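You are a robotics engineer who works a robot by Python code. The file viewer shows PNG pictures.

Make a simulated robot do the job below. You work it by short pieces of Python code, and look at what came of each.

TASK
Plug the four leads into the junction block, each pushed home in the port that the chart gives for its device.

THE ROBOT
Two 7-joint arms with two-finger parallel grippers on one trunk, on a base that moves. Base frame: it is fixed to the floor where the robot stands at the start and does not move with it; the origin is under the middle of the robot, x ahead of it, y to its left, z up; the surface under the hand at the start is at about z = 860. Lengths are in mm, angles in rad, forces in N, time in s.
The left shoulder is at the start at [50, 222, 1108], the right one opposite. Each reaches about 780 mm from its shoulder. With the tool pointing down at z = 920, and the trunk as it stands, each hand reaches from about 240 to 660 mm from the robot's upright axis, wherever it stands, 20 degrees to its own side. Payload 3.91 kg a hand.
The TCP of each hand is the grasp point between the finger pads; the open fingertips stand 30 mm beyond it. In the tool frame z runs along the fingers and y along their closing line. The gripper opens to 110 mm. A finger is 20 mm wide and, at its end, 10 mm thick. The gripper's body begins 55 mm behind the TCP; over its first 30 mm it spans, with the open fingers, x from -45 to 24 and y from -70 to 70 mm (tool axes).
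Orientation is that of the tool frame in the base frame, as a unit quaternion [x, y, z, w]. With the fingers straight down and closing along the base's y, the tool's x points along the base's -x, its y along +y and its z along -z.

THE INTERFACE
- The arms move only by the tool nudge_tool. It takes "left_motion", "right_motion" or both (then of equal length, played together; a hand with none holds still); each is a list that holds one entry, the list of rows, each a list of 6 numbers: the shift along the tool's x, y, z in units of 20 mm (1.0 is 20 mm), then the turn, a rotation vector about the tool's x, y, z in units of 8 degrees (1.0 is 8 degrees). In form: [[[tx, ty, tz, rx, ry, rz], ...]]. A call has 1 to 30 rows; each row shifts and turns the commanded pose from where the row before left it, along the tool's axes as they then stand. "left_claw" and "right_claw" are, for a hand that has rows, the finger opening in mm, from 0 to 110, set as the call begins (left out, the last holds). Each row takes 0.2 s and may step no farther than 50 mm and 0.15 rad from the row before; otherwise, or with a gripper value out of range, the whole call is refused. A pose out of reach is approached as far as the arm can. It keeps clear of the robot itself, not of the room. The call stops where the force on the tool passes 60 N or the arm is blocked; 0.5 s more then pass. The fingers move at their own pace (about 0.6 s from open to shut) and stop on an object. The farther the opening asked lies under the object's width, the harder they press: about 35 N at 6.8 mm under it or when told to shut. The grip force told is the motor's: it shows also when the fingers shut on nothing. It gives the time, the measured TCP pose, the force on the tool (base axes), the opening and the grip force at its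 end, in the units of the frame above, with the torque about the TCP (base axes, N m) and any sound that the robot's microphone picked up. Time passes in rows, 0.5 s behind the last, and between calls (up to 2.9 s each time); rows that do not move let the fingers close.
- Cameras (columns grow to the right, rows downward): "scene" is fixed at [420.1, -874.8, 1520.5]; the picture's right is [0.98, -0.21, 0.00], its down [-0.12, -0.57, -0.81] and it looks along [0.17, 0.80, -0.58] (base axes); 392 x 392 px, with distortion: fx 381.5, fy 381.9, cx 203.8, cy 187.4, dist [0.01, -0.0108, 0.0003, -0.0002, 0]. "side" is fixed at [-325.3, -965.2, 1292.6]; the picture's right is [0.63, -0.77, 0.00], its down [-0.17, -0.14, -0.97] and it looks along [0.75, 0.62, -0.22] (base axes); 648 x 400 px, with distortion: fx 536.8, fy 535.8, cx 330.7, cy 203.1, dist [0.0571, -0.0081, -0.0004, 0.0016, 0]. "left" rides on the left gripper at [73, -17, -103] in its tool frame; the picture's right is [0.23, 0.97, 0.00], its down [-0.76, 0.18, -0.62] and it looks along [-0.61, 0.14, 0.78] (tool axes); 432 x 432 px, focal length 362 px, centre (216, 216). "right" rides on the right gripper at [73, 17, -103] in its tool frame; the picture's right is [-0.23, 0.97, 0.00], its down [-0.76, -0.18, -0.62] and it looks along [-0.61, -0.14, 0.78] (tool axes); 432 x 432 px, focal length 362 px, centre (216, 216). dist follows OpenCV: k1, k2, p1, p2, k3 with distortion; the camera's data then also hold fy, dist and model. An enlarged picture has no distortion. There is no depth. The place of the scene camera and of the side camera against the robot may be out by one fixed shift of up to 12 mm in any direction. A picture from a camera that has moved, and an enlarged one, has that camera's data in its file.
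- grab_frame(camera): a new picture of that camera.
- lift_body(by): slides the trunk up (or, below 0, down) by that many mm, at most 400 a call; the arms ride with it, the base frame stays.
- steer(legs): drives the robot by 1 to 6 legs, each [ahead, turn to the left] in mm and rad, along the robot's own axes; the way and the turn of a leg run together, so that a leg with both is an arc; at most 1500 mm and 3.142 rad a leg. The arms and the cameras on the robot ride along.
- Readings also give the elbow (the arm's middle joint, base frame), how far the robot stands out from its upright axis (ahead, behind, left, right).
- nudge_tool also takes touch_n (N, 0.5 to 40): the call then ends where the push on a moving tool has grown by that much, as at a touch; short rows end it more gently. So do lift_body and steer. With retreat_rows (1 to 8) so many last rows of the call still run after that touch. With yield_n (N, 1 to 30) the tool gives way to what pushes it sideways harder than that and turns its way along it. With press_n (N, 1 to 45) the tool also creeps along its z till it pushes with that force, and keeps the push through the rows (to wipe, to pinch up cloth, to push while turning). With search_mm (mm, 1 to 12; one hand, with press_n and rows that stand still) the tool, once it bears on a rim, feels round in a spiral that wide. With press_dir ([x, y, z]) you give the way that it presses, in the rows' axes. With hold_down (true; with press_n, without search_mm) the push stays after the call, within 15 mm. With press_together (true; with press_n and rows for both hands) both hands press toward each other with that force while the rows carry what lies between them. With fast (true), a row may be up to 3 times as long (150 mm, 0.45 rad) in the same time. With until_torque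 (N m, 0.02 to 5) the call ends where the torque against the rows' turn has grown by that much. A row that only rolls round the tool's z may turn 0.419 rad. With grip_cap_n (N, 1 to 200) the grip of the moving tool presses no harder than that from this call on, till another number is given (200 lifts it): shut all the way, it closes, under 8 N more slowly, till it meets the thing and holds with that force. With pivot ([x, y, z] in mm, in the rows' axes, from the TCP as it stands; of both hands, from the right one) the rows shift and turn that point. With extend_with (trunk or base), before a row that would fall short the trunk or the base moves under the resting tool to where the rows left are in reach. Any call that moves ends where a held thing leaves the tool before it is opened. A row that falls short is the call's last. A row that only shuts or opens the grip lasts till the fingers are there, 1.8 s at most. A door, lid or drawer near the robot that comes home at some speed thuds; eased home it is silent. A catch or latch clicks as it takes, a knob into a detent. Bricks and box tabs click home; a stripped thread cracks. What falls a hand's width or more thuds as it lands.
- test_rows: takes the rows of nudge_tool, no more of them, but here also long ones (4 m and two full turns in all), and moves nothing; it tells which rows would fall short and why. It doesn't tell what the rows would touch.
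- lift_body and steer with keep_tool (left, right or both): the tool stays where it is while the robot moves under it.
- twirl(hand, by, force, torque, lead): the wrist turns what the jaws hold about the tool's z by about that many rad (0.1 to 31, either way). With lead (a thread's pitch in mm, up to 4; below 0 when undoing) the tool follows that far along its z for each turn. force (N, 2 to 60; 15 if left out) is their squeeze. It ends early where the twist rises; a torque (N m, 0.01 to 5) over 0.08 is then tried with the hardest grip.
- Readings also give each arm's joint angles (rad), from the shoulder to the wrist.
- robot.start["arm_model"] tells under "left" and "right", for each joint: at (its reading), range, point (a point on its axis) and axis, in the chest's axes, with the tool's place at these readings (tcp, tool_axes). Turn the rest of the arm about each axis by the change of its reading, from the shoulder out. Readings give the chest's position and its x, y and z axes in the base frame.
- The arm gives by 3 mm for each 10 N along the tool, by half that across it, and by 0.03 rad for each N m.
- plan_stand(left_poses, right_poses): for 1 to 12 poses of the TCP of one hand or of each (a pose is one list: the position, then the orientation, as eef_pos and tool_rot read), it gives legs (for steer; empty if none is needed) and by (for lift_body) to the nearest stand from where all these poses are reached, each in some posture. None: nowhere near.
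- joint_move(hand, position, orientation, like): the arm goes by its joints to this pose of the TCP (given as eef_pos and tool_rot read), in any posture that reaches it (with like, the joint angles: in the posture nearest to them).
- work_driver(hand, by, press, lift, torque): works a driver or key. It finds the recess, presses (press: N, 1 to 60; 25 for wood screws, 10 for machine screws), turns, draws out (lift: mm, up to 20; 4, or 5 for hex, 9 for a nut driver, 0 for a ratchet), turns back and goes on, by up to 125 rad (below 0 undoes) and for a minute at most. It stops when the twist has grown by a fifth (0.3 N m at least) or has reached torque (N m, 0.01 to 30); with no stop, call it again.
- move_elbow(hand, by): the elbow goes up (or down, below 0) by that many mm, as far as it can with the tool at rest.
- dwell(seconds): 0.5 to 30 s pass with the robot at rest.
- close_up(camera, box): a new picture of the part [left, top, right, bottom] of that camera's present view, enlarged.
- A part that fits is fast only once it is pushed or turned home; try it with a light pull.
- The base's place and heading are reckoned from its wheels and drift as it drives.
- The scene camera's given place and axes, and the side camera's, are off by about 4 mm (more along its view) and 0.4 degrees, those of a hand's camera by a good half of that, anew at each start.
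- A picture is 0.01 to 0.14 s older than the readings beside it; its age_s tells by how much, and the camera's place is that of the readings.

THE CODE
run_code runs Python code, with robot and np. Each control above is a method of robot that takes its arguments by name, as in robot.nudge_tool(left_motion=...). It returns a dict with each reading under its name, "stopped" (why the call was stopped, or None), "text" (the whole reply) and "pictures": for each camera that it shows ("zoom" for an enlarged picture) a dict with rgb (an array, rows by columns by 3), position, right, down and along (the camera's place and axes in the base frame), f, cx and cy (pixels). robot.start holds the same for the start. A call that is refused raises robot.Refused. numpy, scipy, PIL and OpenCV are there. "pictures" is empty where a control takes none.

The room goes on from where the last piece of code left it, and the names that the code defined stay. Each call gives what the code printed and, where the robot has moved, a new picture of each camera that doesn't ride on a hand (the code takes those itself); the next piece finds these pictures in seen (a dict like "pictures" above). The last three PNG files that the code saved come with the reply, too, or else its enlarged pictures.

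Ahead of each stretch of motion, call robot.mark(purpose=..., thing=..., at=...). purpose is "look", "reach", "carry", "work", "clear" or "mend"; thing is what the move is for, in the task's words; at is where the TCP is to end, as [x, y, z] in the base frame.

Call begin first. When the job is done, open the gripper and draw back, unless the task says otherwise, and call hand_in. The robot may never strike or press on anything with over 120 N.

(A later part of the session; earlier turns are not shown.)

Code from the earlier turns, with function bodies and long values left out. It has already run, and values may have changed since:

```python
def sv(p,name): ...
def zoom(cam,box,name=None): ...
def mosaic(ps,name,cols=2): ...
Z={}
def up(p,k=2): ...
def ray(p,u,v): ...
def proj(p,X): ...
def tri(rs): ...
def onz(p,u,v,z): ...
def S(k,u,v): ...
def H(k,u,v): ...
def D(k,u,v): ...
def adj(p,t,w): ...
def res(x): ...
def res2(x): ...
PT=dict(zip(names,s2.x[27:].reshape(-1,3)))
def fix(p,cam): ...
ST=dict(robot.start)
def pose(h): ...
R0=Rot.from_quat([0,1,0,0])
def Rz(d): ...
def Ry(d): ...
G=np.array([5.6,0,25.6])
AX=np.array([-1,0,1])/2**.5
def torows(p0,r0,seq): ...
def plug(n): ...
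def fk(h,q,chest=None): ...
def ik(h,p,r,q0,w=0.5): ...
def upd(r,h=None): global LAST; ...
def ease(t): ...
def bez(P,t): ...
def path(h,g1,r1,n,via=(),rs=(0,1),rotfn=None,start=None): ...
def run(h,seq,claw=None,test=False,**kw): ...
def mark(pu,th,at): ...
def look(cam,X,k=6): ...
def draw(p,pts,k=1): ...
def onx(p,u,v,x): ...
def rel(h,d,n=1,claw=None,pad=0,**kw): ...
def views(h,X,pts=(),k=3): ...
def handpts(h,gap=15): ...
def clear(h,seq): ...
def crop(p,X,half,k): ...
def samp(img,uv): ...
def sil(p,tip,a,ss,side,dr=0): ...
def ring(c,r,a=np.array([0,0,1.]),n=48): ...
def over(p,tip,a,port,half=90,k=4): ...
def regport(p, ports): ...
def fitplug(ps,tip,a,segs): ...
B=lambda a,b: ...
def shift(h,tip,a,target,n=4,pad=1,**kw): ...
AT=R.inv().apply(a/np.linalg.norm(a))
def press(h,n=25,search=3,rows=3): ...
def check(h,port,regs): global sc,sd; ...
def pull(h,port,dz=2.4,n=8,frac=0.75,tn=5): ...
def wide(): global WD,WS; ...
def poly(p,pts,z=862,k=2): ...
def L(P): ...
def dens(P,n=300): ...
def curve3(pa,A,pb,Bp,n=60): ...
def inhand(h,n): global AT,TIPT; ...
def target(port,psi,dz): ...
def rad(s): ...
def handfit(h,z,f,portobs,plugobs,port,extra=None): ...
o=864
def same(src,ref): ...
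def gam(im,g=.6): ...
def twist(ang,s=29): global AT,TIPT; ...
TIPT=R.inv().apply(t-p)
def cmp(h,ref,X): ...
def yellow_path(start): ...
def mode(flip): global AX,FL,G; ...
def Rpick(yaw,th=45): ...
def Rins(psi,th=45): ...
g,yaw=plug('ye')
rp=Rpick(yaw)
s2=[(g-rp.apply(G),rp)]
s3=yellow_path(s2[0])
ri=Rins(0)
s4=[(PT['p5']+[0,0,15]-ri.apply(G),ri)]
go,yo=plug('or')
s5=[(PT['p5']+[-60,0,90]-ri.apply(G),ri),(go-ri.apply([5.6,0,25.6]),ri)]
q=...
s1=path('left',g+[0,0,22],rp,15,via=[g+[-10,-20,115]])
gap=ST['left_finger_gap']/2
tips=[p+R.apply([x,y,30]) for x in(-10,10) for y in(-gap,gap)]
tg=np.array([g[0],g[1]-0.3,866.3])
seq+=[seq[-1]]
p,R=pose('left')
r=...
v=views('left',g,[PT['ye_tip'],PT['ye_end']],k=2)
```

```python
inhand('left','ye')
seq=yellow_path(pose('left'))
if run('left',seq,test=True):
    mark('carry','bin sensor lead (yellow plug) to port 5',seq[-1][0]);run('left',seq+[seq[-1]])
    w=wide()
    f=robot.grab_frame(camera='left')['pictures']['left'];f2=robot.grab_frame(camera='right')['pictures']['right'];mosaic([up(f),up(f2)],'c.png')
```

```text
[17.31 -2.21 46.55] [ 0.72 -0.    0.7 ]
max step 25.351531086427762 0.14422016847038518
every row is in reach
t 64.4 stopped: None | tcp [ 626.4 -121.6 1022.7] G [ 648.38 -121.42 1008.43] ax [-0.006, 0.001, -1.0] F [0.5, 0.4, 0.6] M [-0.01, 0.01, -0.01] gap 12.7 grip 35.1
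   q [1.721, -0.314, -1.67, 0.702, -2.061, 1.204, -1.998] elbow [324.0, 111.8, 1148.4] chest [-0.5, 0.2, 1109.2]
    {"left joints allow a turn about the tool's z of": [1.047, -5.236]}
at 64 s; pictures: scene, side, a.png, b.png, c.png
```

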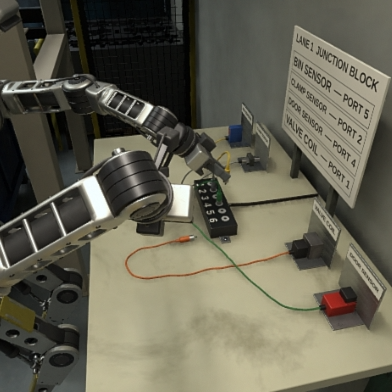

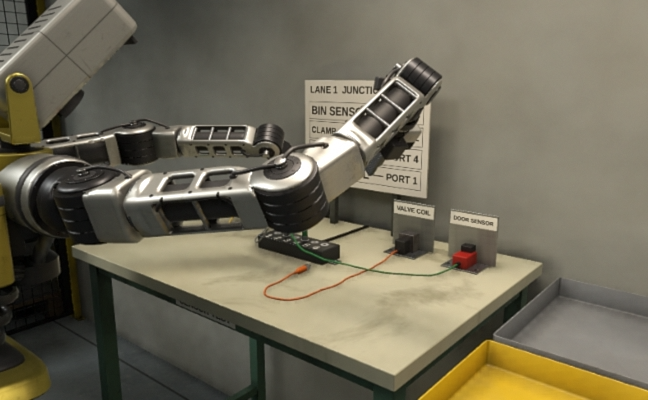

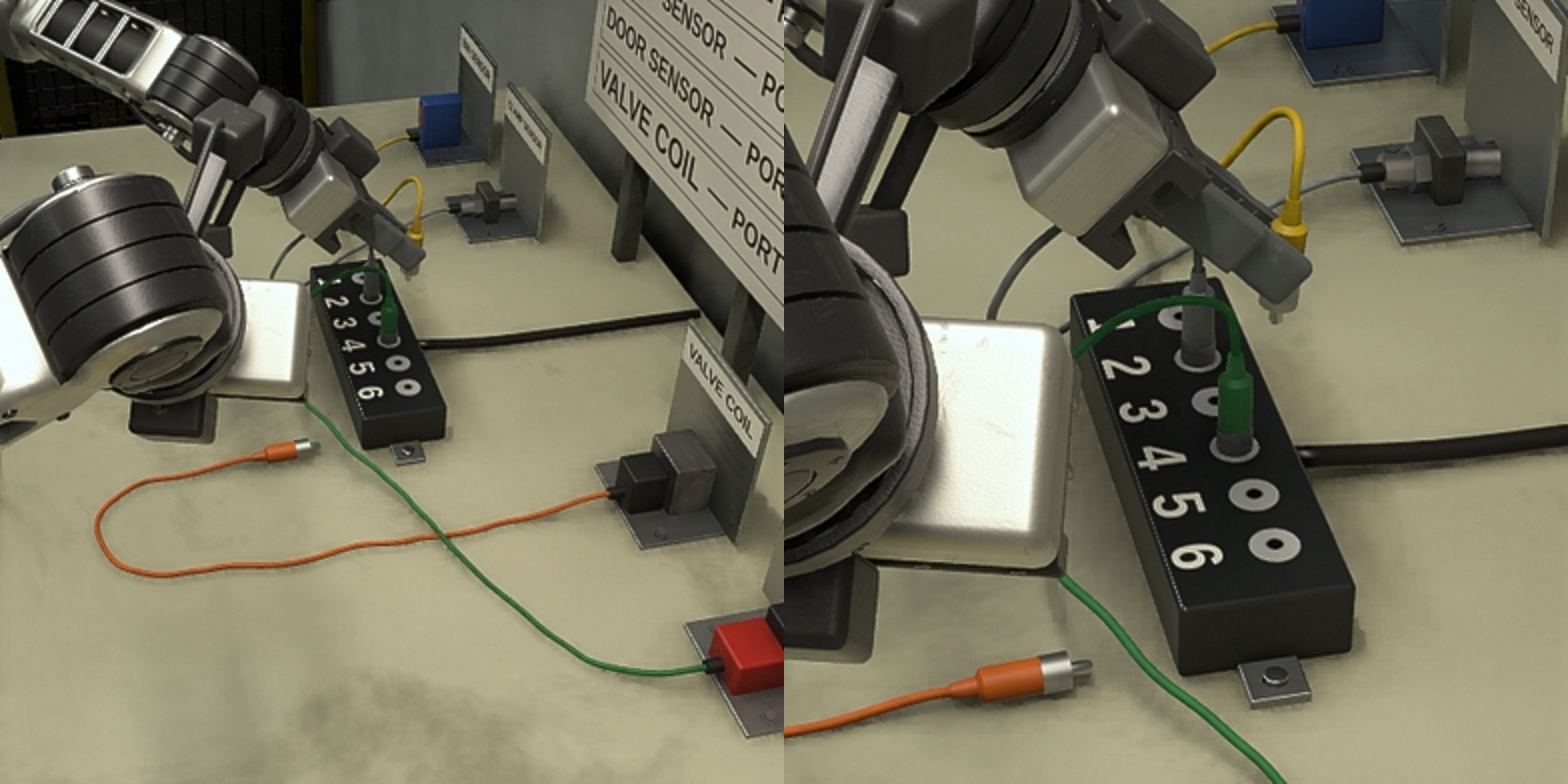

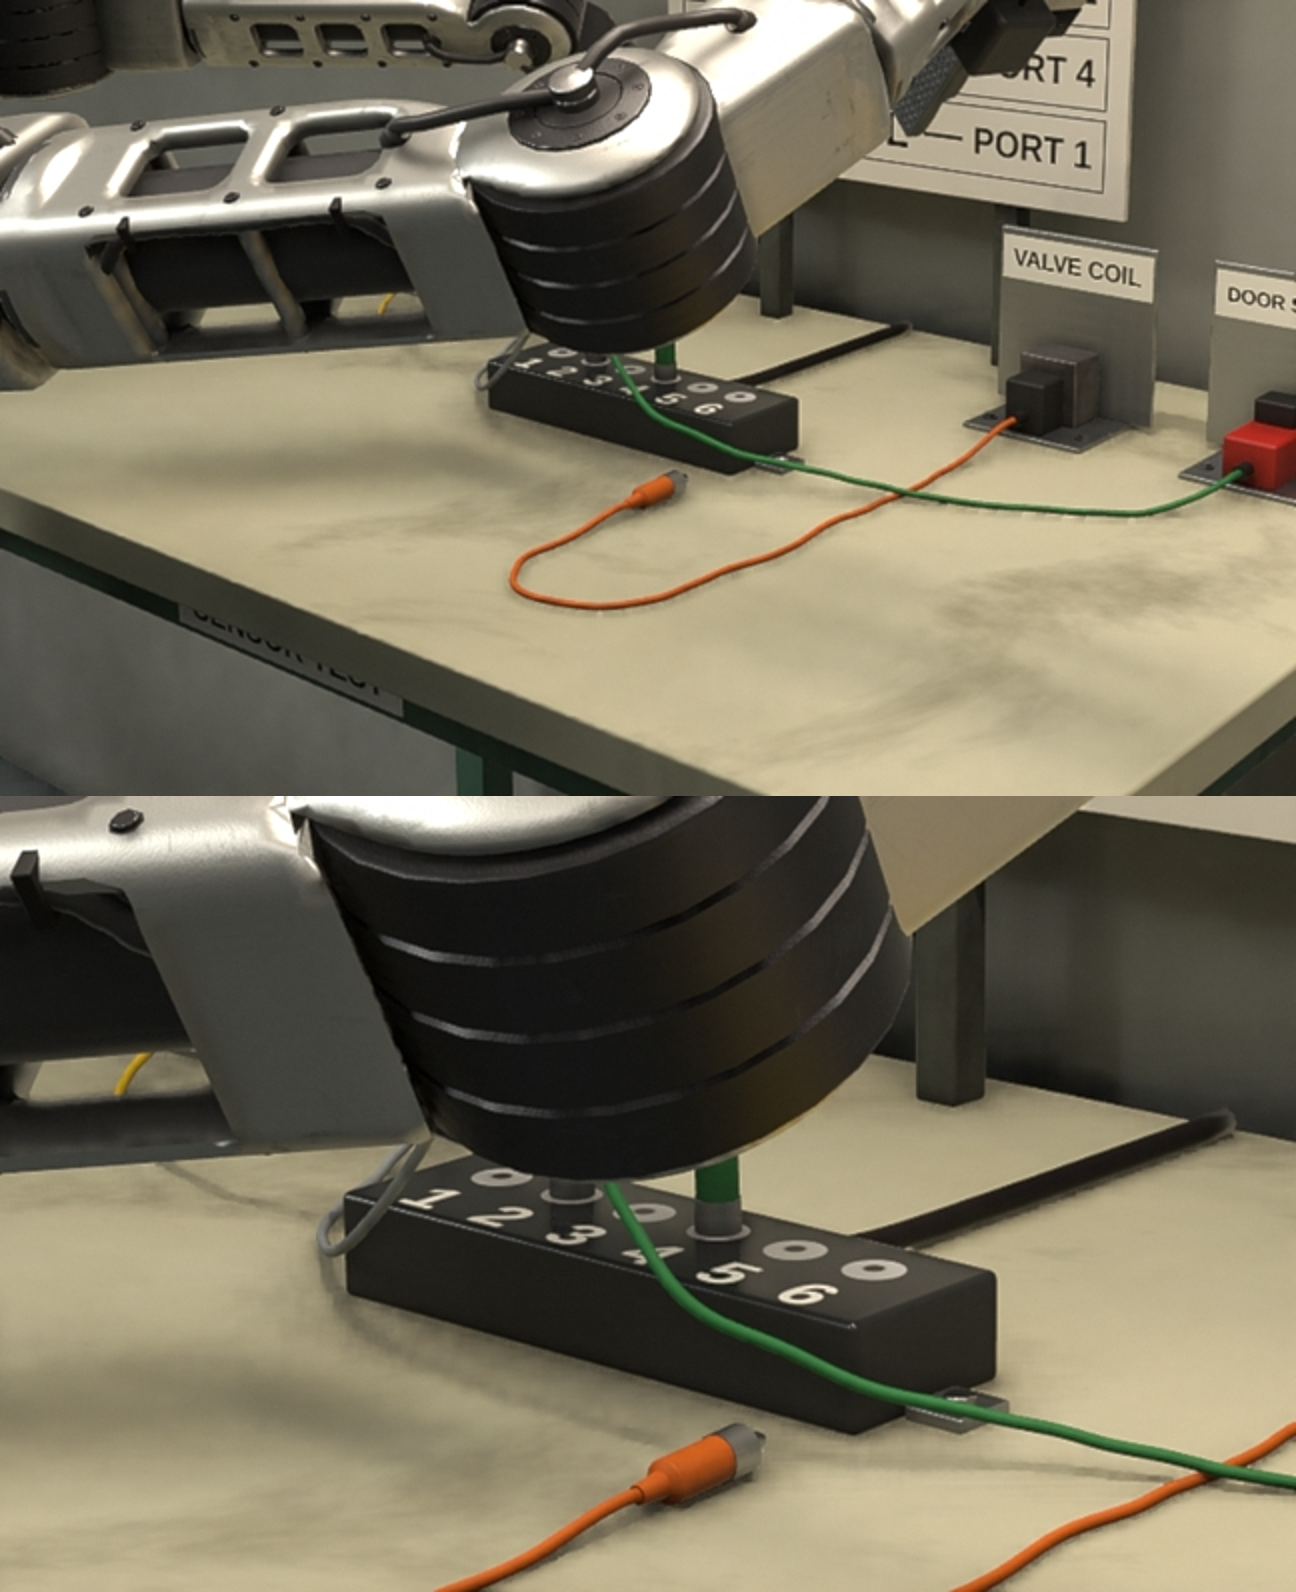

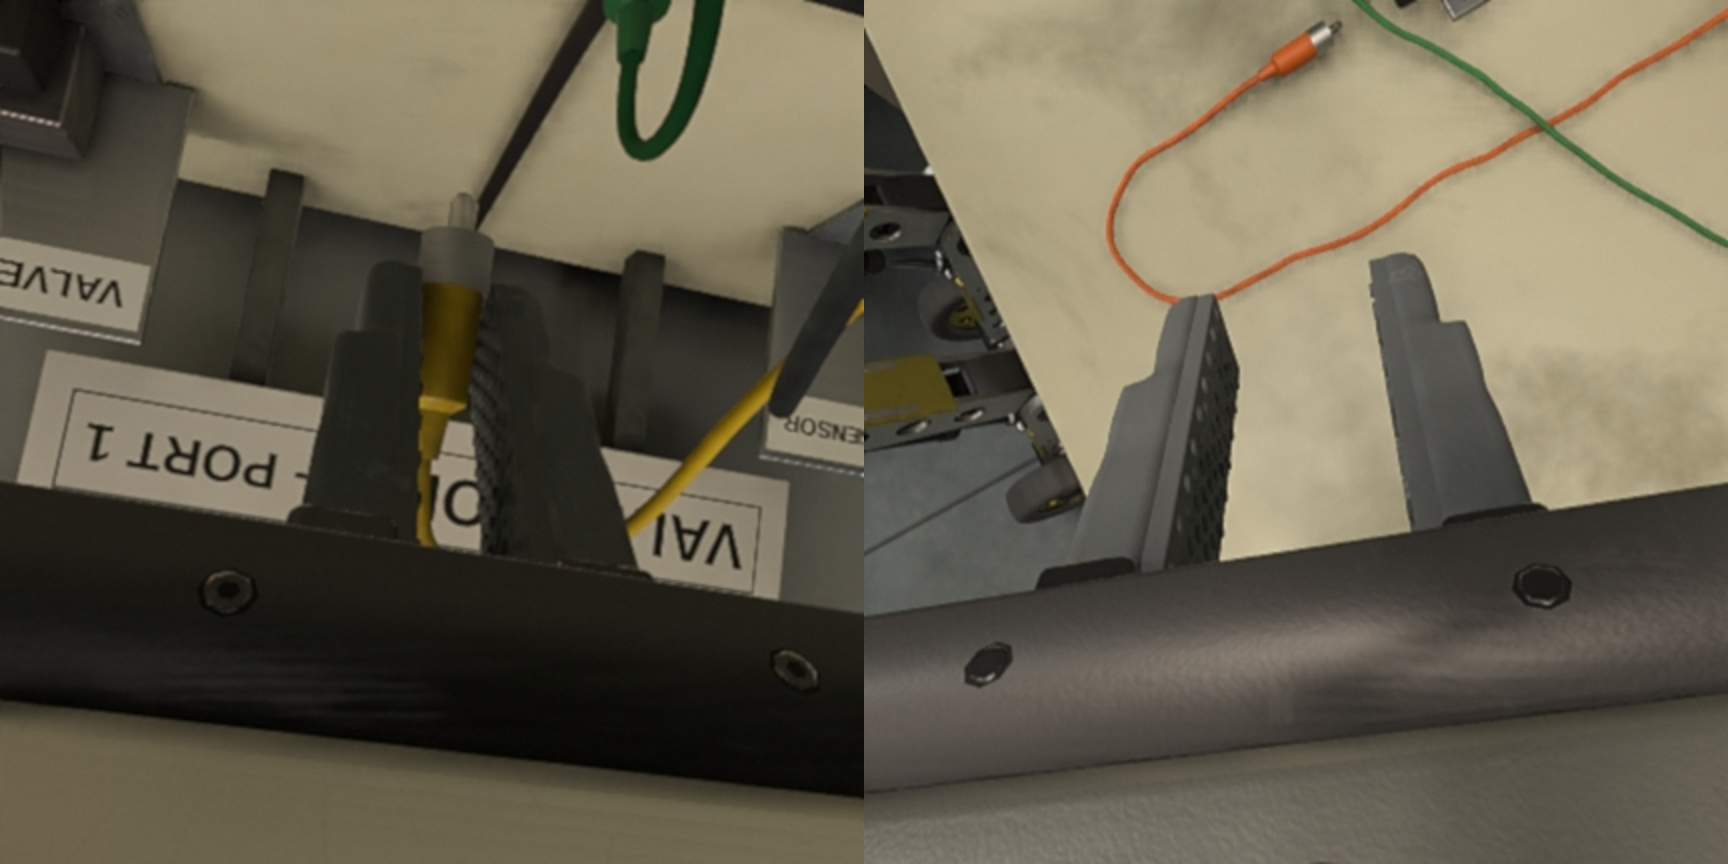

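```python
tg,ri=target('p5',0,8)
p,R=pose('left');g0=p+R.apply(G)
seq=path('left',tg,ri,13,via=[[650,-128,955]]);seq+=[seq[-1]]*2
run('left',seq,touch_n=6)
p,R=pose('left');tip=p+R.apply(TIPT);print(tip)
v=views('left',PT['p5']+[0,0,25],[tip,p+R.apply(TIPT-55*AT),PT['p5'],PT['p6']],k=2)
```

```text
t 68.3 stopped: None | tcp [ 617.1 -125.1  947.9] G [ 639.29 -125.14  933.97] ax [0.009, -0.002, -1.0] F [0.1, -0.1, 0.6] M [-0.01, 0.0, 0.02] gap 12.6 grip 34.7
   q [1.606, -0.286, -1.775, 0.812, -2.166, 1.129, -1.831] elbow [329.0, 119.1, 1115.8] chest [-0.5, 0.2, 1109.2]
    {'left_mean force': [0.01, 0.26, 0.17], 'right_mean force': [0.06, 0.18, 0.25], "left joints allow a turn about the tool's z of": [1.222, -5.061]}
[ 638.2  -125.2   902.94]
at 68 s; pictures: scene, side, a.png, b.png
```

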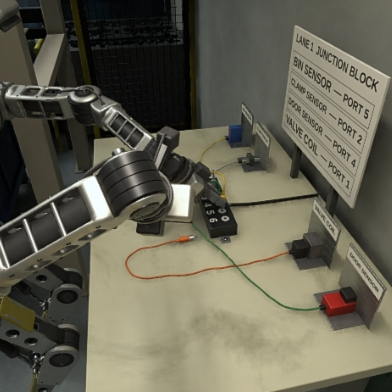

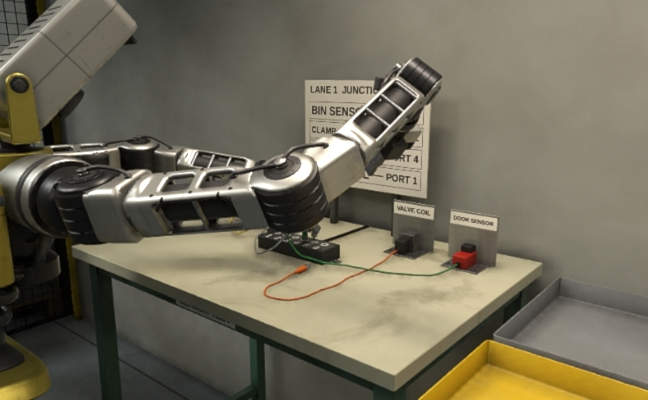

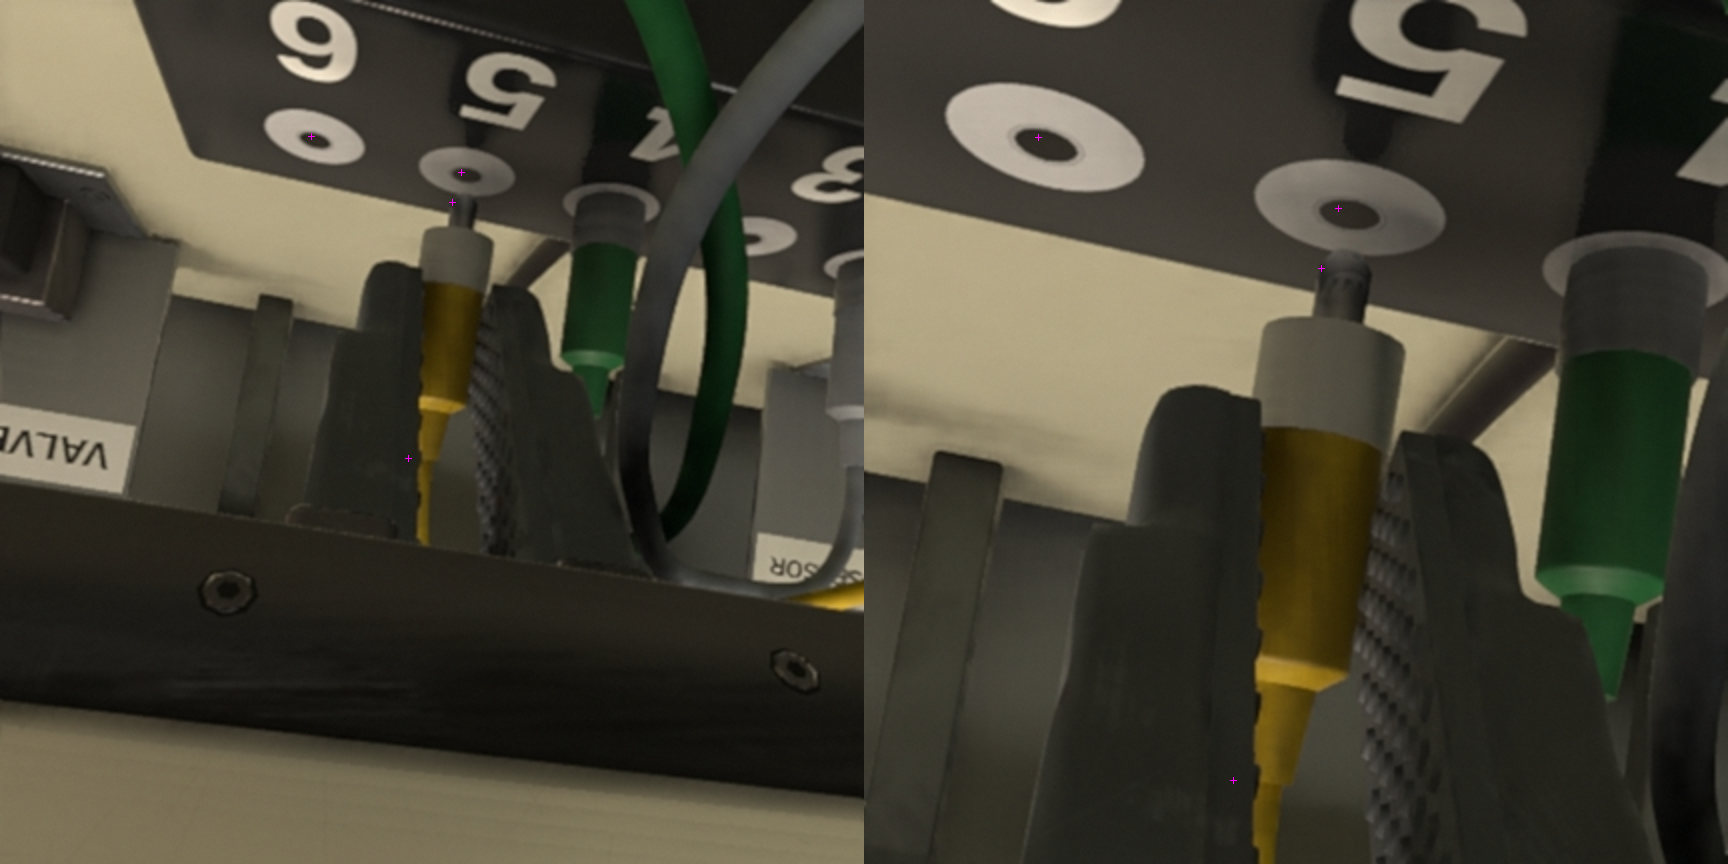

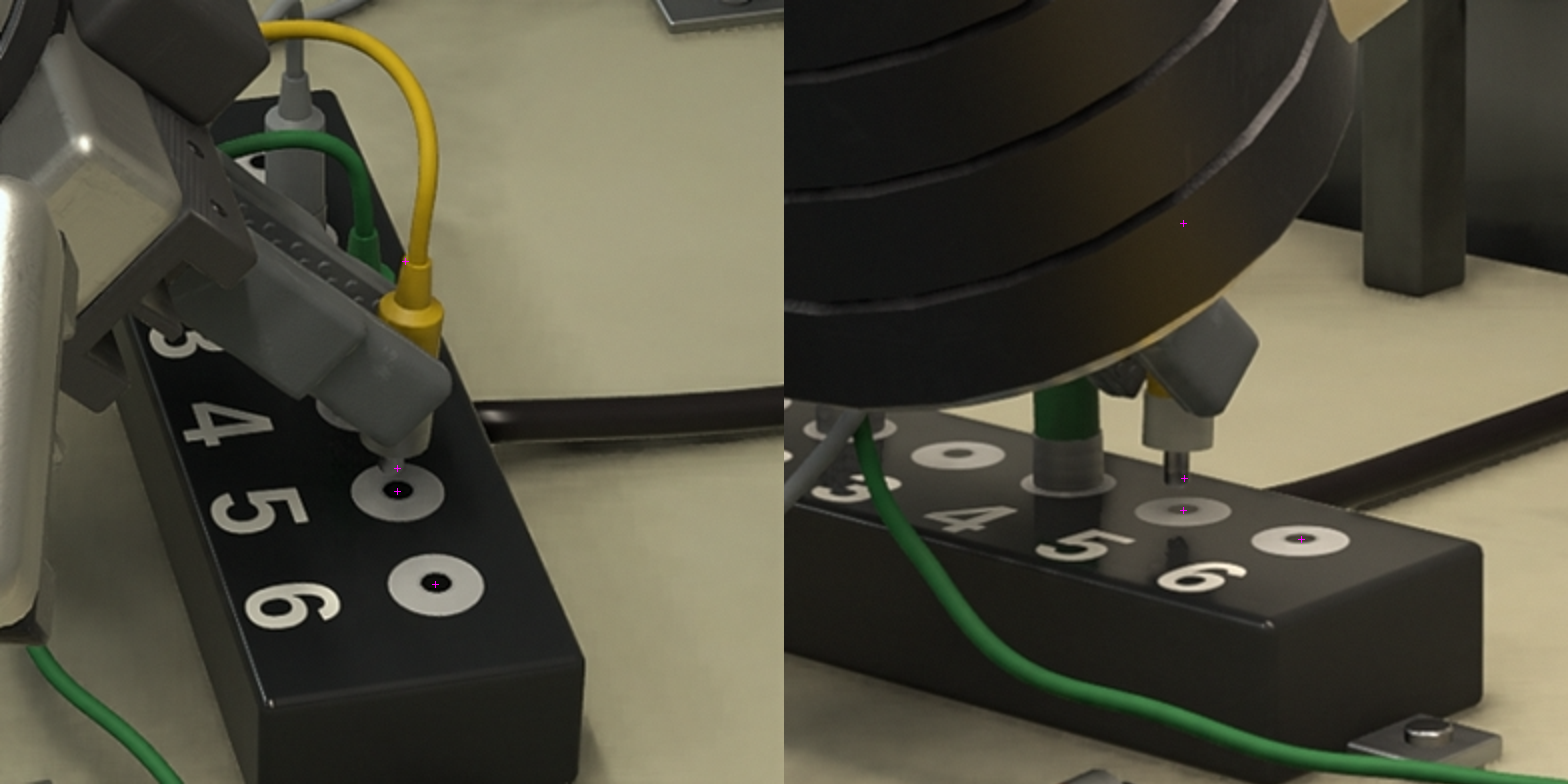

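```python
sc=regport(v[1],[PT['p5'],PT['p6']]);sd=regport(v[2],[PT['p5'],PT['p6']])
hz=dict(v[0]);d=np.array([(1350-o)/2,209/2])-proj(hz,PT['p5']);hz['cx']+=d[0];hz['cy']+=d[1]
t0=tri([ray(sc,393/2,471/2),ray(sd,(1177-784+256)/2,485/2),ray(hz,(1347-o)/2,256/2)]);print(t0)
o_,d_=ray(sc,418/2,260/2);e0=o_+d_*(t0[0][1]-o_[1])/d_[1];print(e0)
a0=t0[0]-e0;a0/=np.linalg.norm(a0);print(a0.round(3).tolist(),PT['p5']-t0[0])
mosaic([over(sc,t0[0],a0,PT['p5']),over(sd,t0[0],a0,PT['p5']),over(hz,t0[0],a0,PT['p5'],180,2),gam(crop(sc,PT['p5']+[0,0,6],36,10)['rgb'])],'a.png')
```

```text
reg [0.26 0.16] -159
reg [-0.35  0.58] -91
(array([ 637.52, -124.01,  901.56]), [0.1, 0.2, 0.1])
[ 641.41 -124.01  956.99]
[-0.07, -0.0, -0.998] [ 1.07 -0.4  -5.77]
at 68 s; pictures: a.png
```

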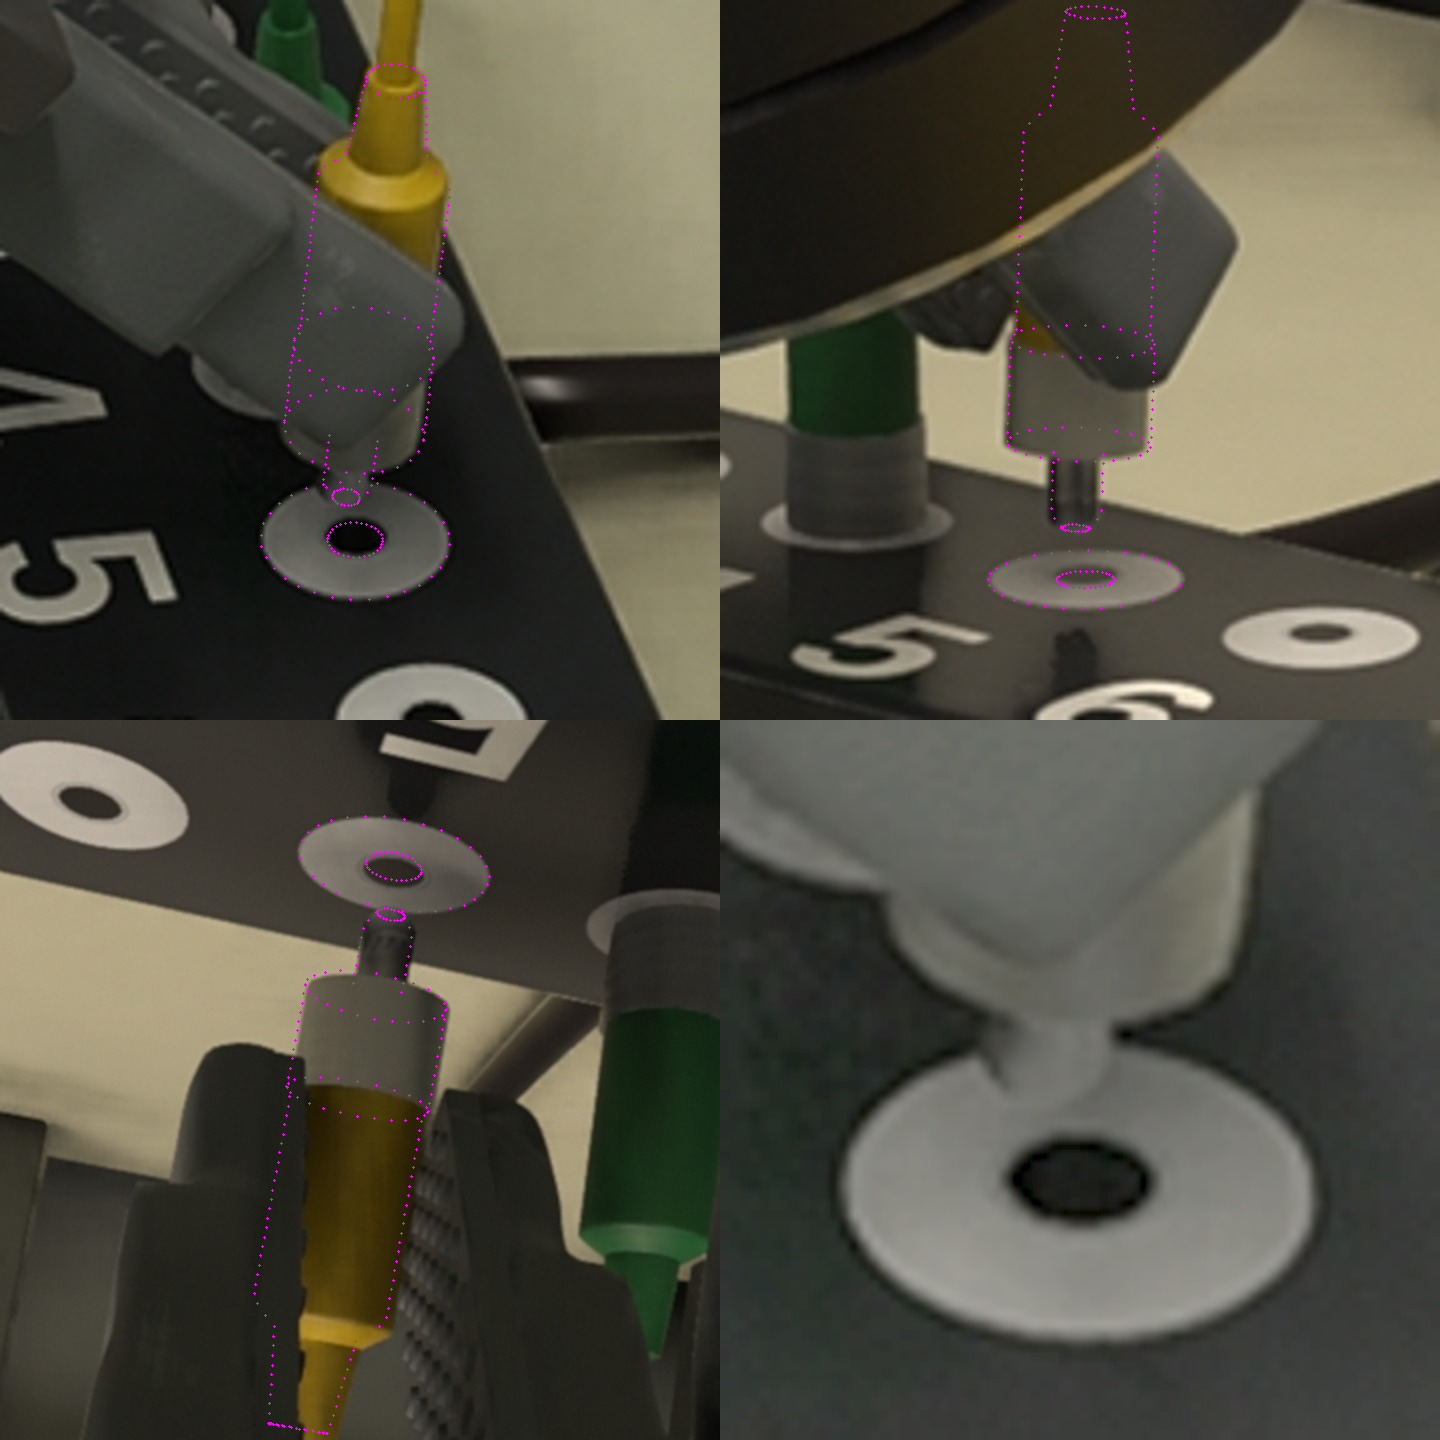

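```python
t=t0[0]+[-0.15,0.05,0];a=np.array([-0.06,0,-1]);a/=np.linalg.norm(a)
p,R=pose('left');TIPT=R.inv().apply(t-p);AT=R.inv().apply(a)
seq=shift('left',t,[-0.048,0,-1],PT['p5']+[0,0,1.8],pad=2)
run('left',seq)
check('left','p5',(6,));hz=look('left',PT['p5']+[0,0,8],4);mosaic([up(hz)],'b.png',1)
```

```text
t 69.6 stopped: None | tcp [ 615.6 -125.3  944.6] G [ 638.46 -125.51  931.8 ] ax [0.06, -0.001, -0.998] F [-0.4, 0.1, 0.5] M [0.01, 0.04, 0.01] gap 12.6 grip 35.2
   q [1.604, -0.272, -1.808, 0.862, -2.225, 1.114, -1.759] elbow [330.6, 122.3, 1113.5] chest [-0.5, 0.2, 1109.2]
    {'left_mean force': [0.01, -0.26, 0.17], 'right_mean force': [0.04, -0.14, 0.06], "left joints allow a turn about the tool's z of": [1.222, -5.061]}
tip [ 638.17 -124.27  899.34] [-0.01, 0.002, -1.0] port [ 638.58 -124.4   895.79]
reg [0.19 0.19] -103
reg [-0.44  0.62] -61
at 70 s; pictures: scene, side, a.png, b.png
```

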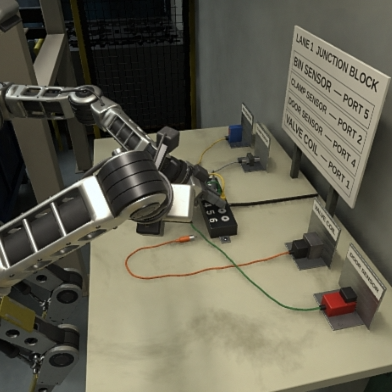

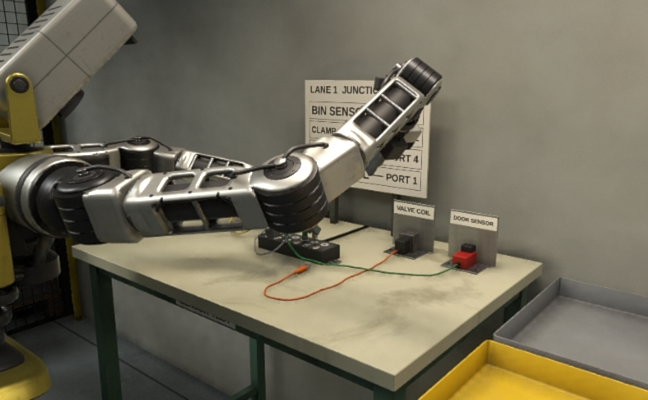

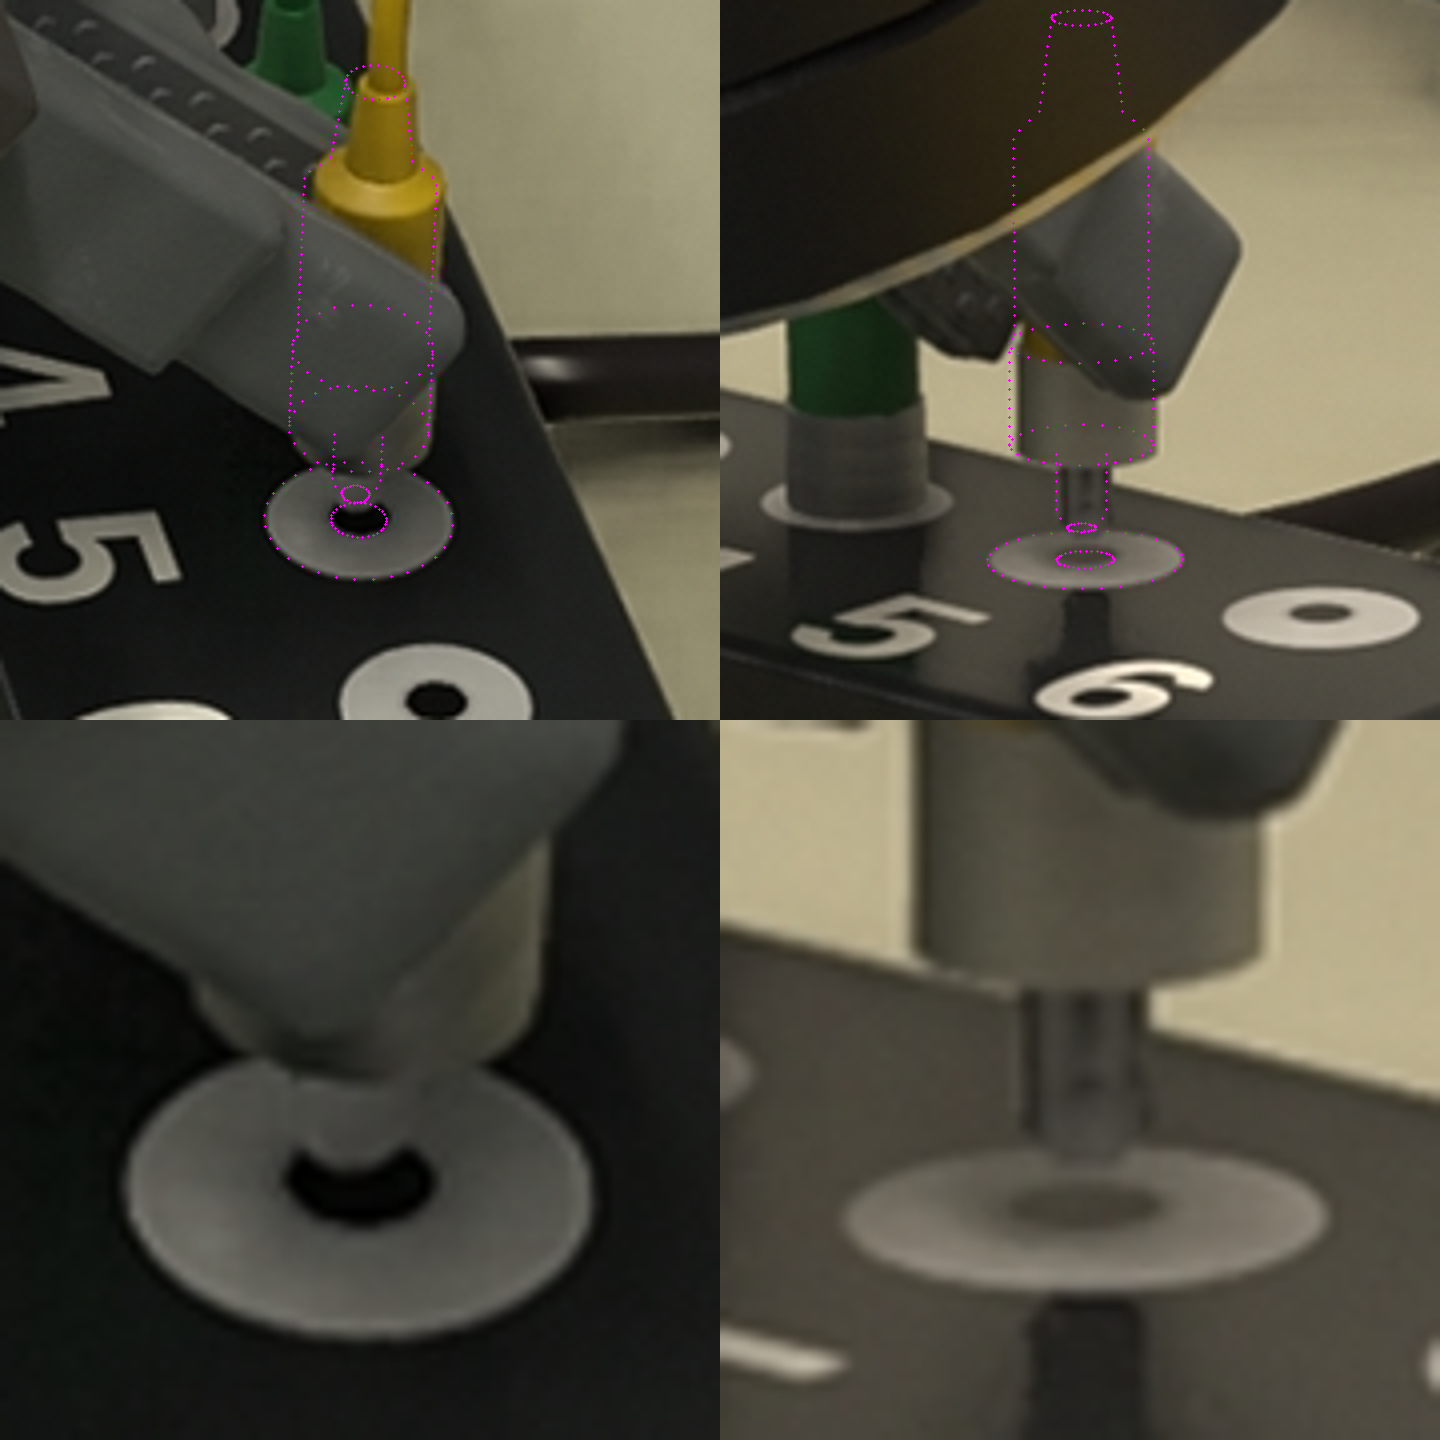

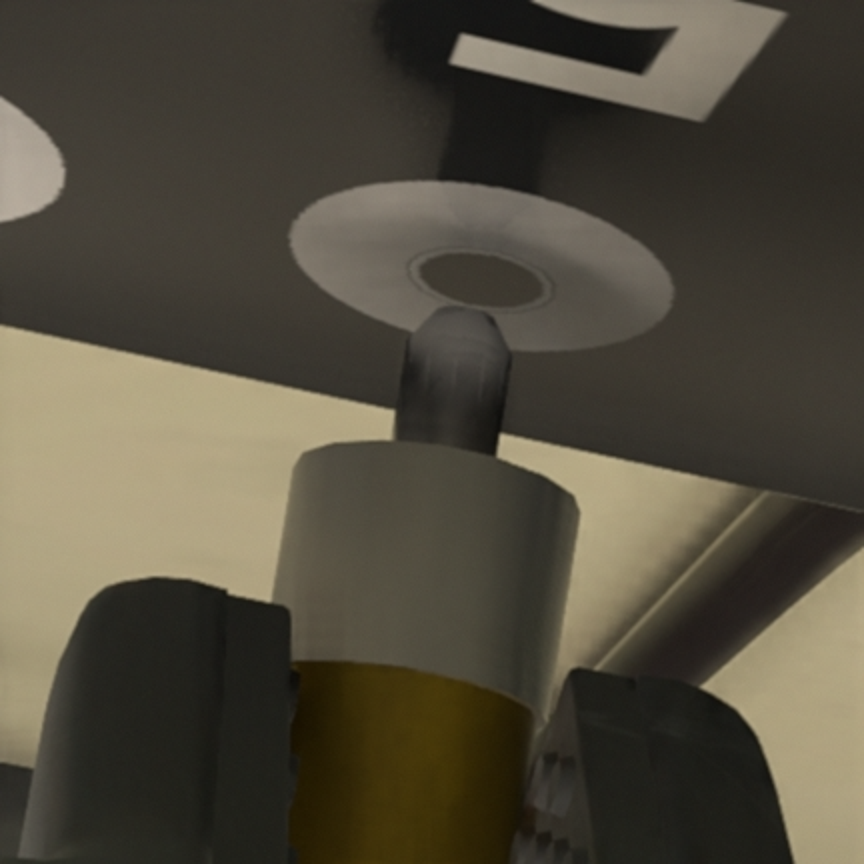

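```python
mark('work','bin sensor lead (yellow plug) into port 5',pose('left')[0]+[0.5,0.6,-12])
rel('left',[0.5,0.6,-2],2)
r=press('left',22)
check('left','p5',(6,));hz=look('left',PT['p5']+[0,12,15],2);mosaic([gam(up(hz))],'b.png',1)
```

```text
t 70.4 stopped: None | tcp [ 617.9 -123.5  941.6] G [ 640.76 -123.71  928.8 ] ax [0.06, -0.001, -0.998] F [0.2, -0.4, 0.0] M [0.01, 0.03, 0.05] gap 12.6 grip 34.9
   q [1.599, -0.271, -1.812, 0.86, -2.227, 1.11, -1.759] elbow [332.7, 125.0, 1112.5] chest [-0.5, 0.2, 1109.2]
    {"left joints allow a turn about the tool's z of": [1.222, -5.061]}
t 74.4 stopped: stopped in row 3 (left hand): it sank and bears again, or is held from two sides; the commanded pose is now the measured one | tcp [ 614.5 -124.2  930.9] G [ 638.11 -124.56  919.53] ax [0.121, -0.004, -0.993] F [-3.1, 1.7, 2.3] M [0.06, 0.11, 0.06] gap 12.6 grip 34.9
   q [1.585, -0.26, -1.862, 0.915, -2.311, 1.091, -1.658] elbow [335.3, 126.7, 1106.7] chest [-0.6, 0.3, 1109.5]
    {'left_mean force': [-1.38, -0.7, 9.02], 'right_mean force': [0.12, 0.01, -0.11], "left joints allow a turn about the tool's z of": [1.396, -4.887], 'the left tool went since the first touch': [-2.3, -0.2, -8.0], 'heard': 'snap', 'stopped in row 3 (left hand)': 'it sank and bears again, or is held from two sides; the commanded pose is now the measured one'}
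tip [ 639.83 -123.4   887.11] [0.052, -0.001, -0.999] port [ 638.58 -124.4   895.79]
reg [0.21 0.19] -101
reg [-0.44  0.62] -61
at 74 s; pictures: scene, side, a.png, b.png
```

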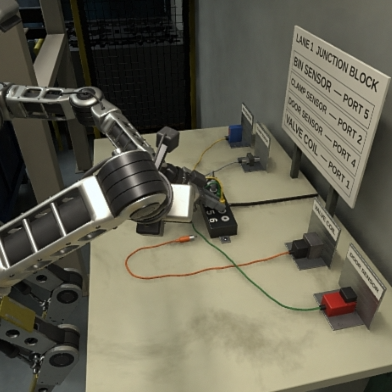

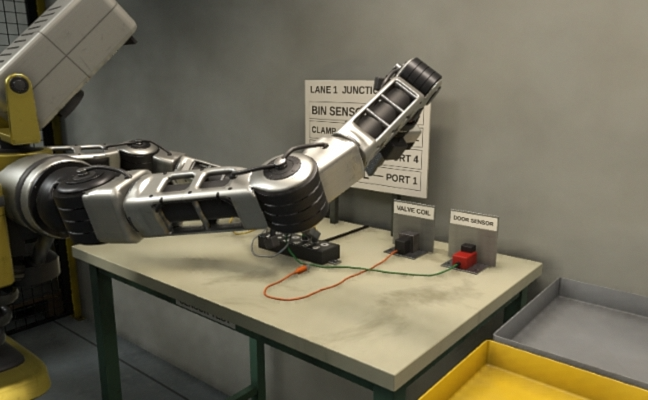

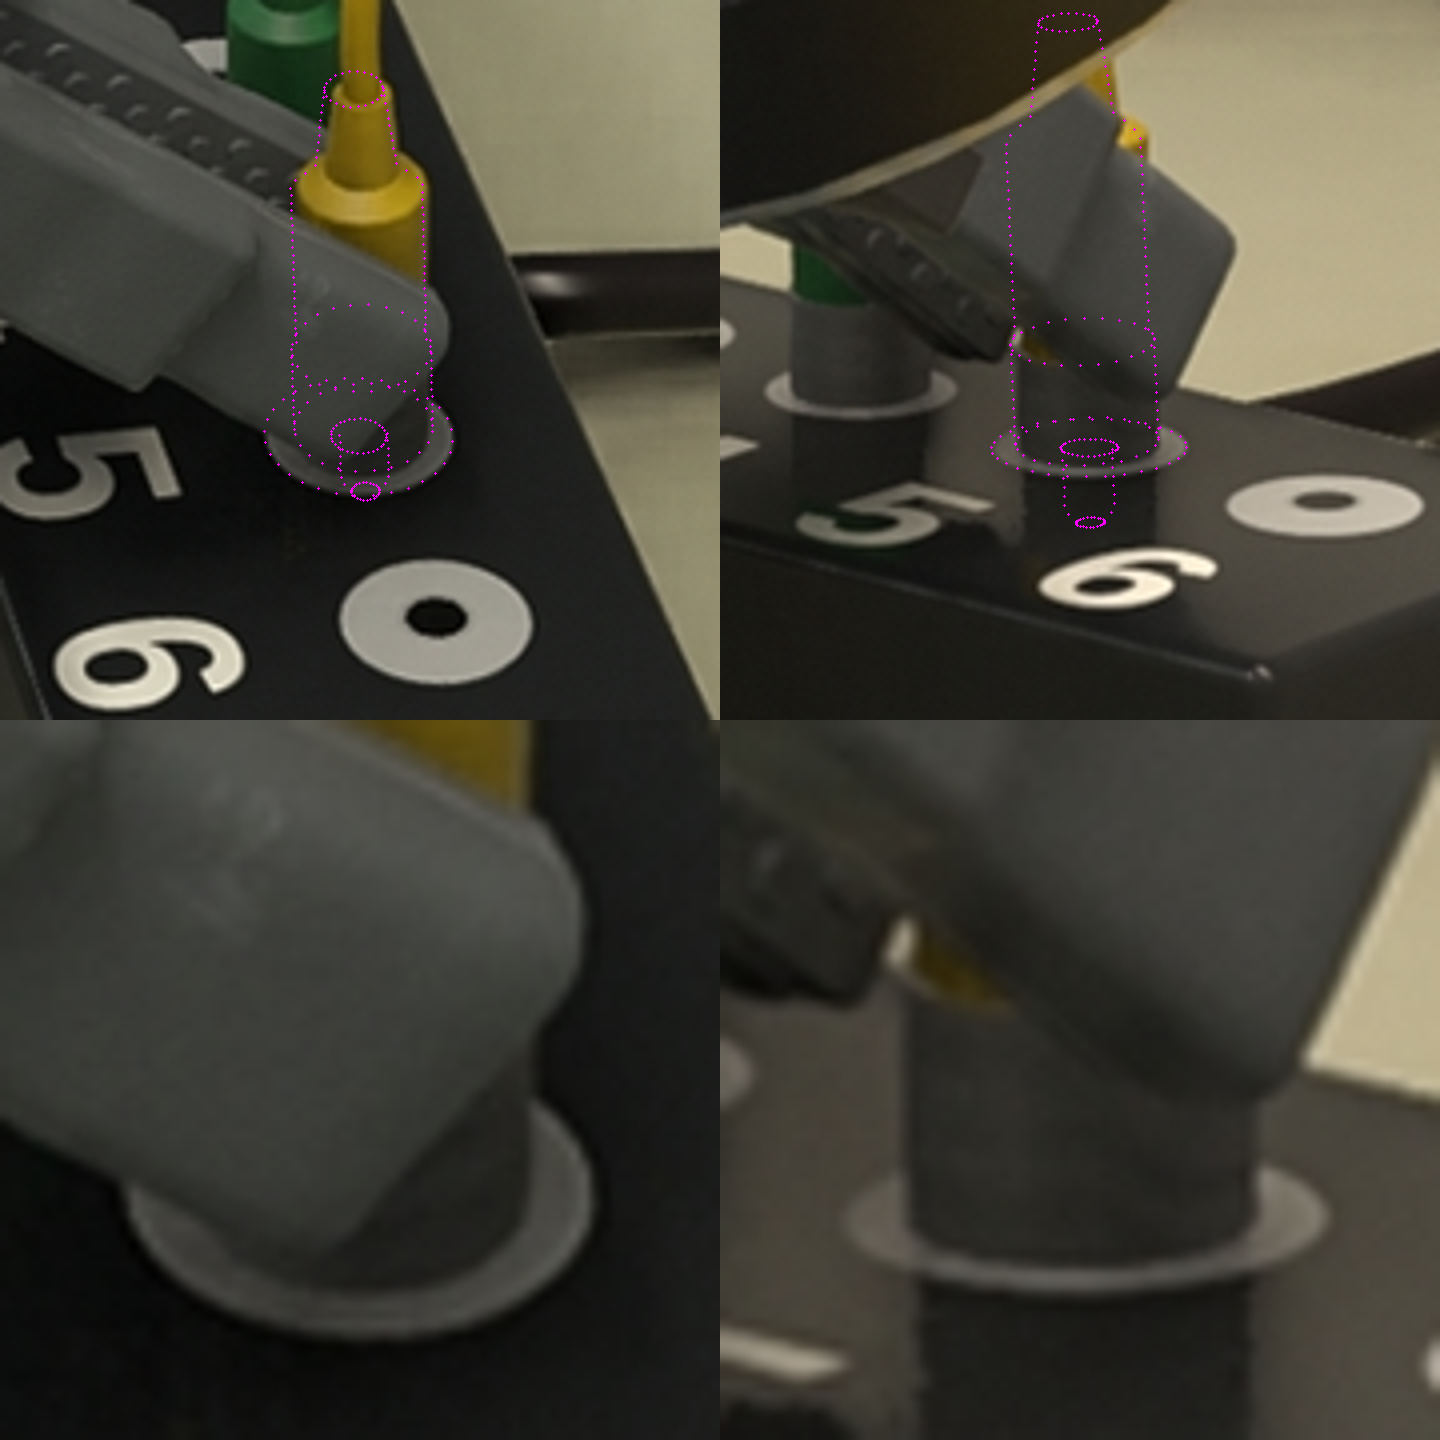

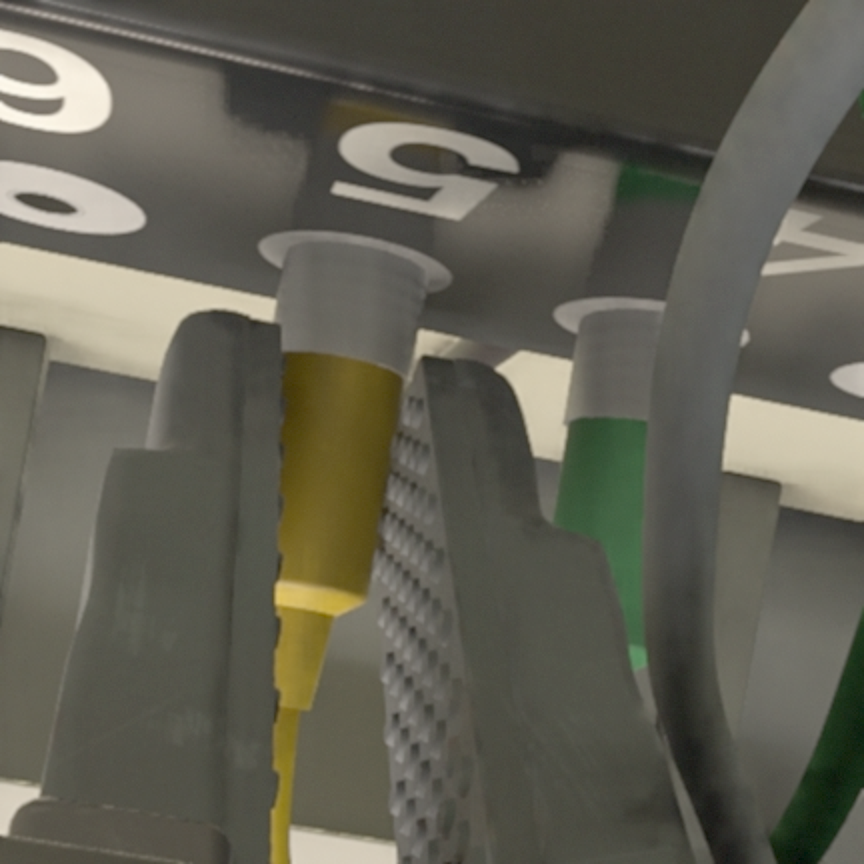

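```python
mark('work','bin sensor lead (yellow plug): light pull',pose('left')[0]+[0,0,2])
r=pull('left','p5',dz=6.3,n=16,frac=0.65,tn=5.5)
check('left','p5',(6,));f=robot.grab_frame(camera='left')['pictures']['left'];mosaic([gam(up(f)),up(zoom('scene',[150,125,280,255]))],'b.png')
```

```text
t 77.3 stopped: stopped in row 12 (left hand): the force on the tool changed by as much as was asked; the commanded pose now lies on the row's line, as far along as the tool got | tcp [ 615.6 -124.2  931. ] G [ 638.79 -124.56  918.8 ] ax [0.085, -0.003, -0.996] F [-0.2, 0.1, -1.9] M [-0.03, 0.04, 0.03] gap 12.6 grip 34.7
   q [1.585, -0.267, -1.841, 0.881, -2.265, 1.093, -1.71] elbow [334.6, 123.9, 1108.5] chest [-0.0, 1.5, 1109.0]
    {"left joints allow a turn about the tool's z of": [1.396, -4.887], 'stopped in row 12 (left hand)': "the force on the tool changed by as much as was asked; the commanded pose now lies on the row's line, as far along as the tool got"}
tip [ 639.35 -123.39  886.34] [0.016, -0.001, -1.0] port [ 638.58 -124.4   895.79]
reg [0.19 0.19] -101
reg [-0.44  0.62] -60
at 77 s; pictures: scene, side, a.png, b.png
```

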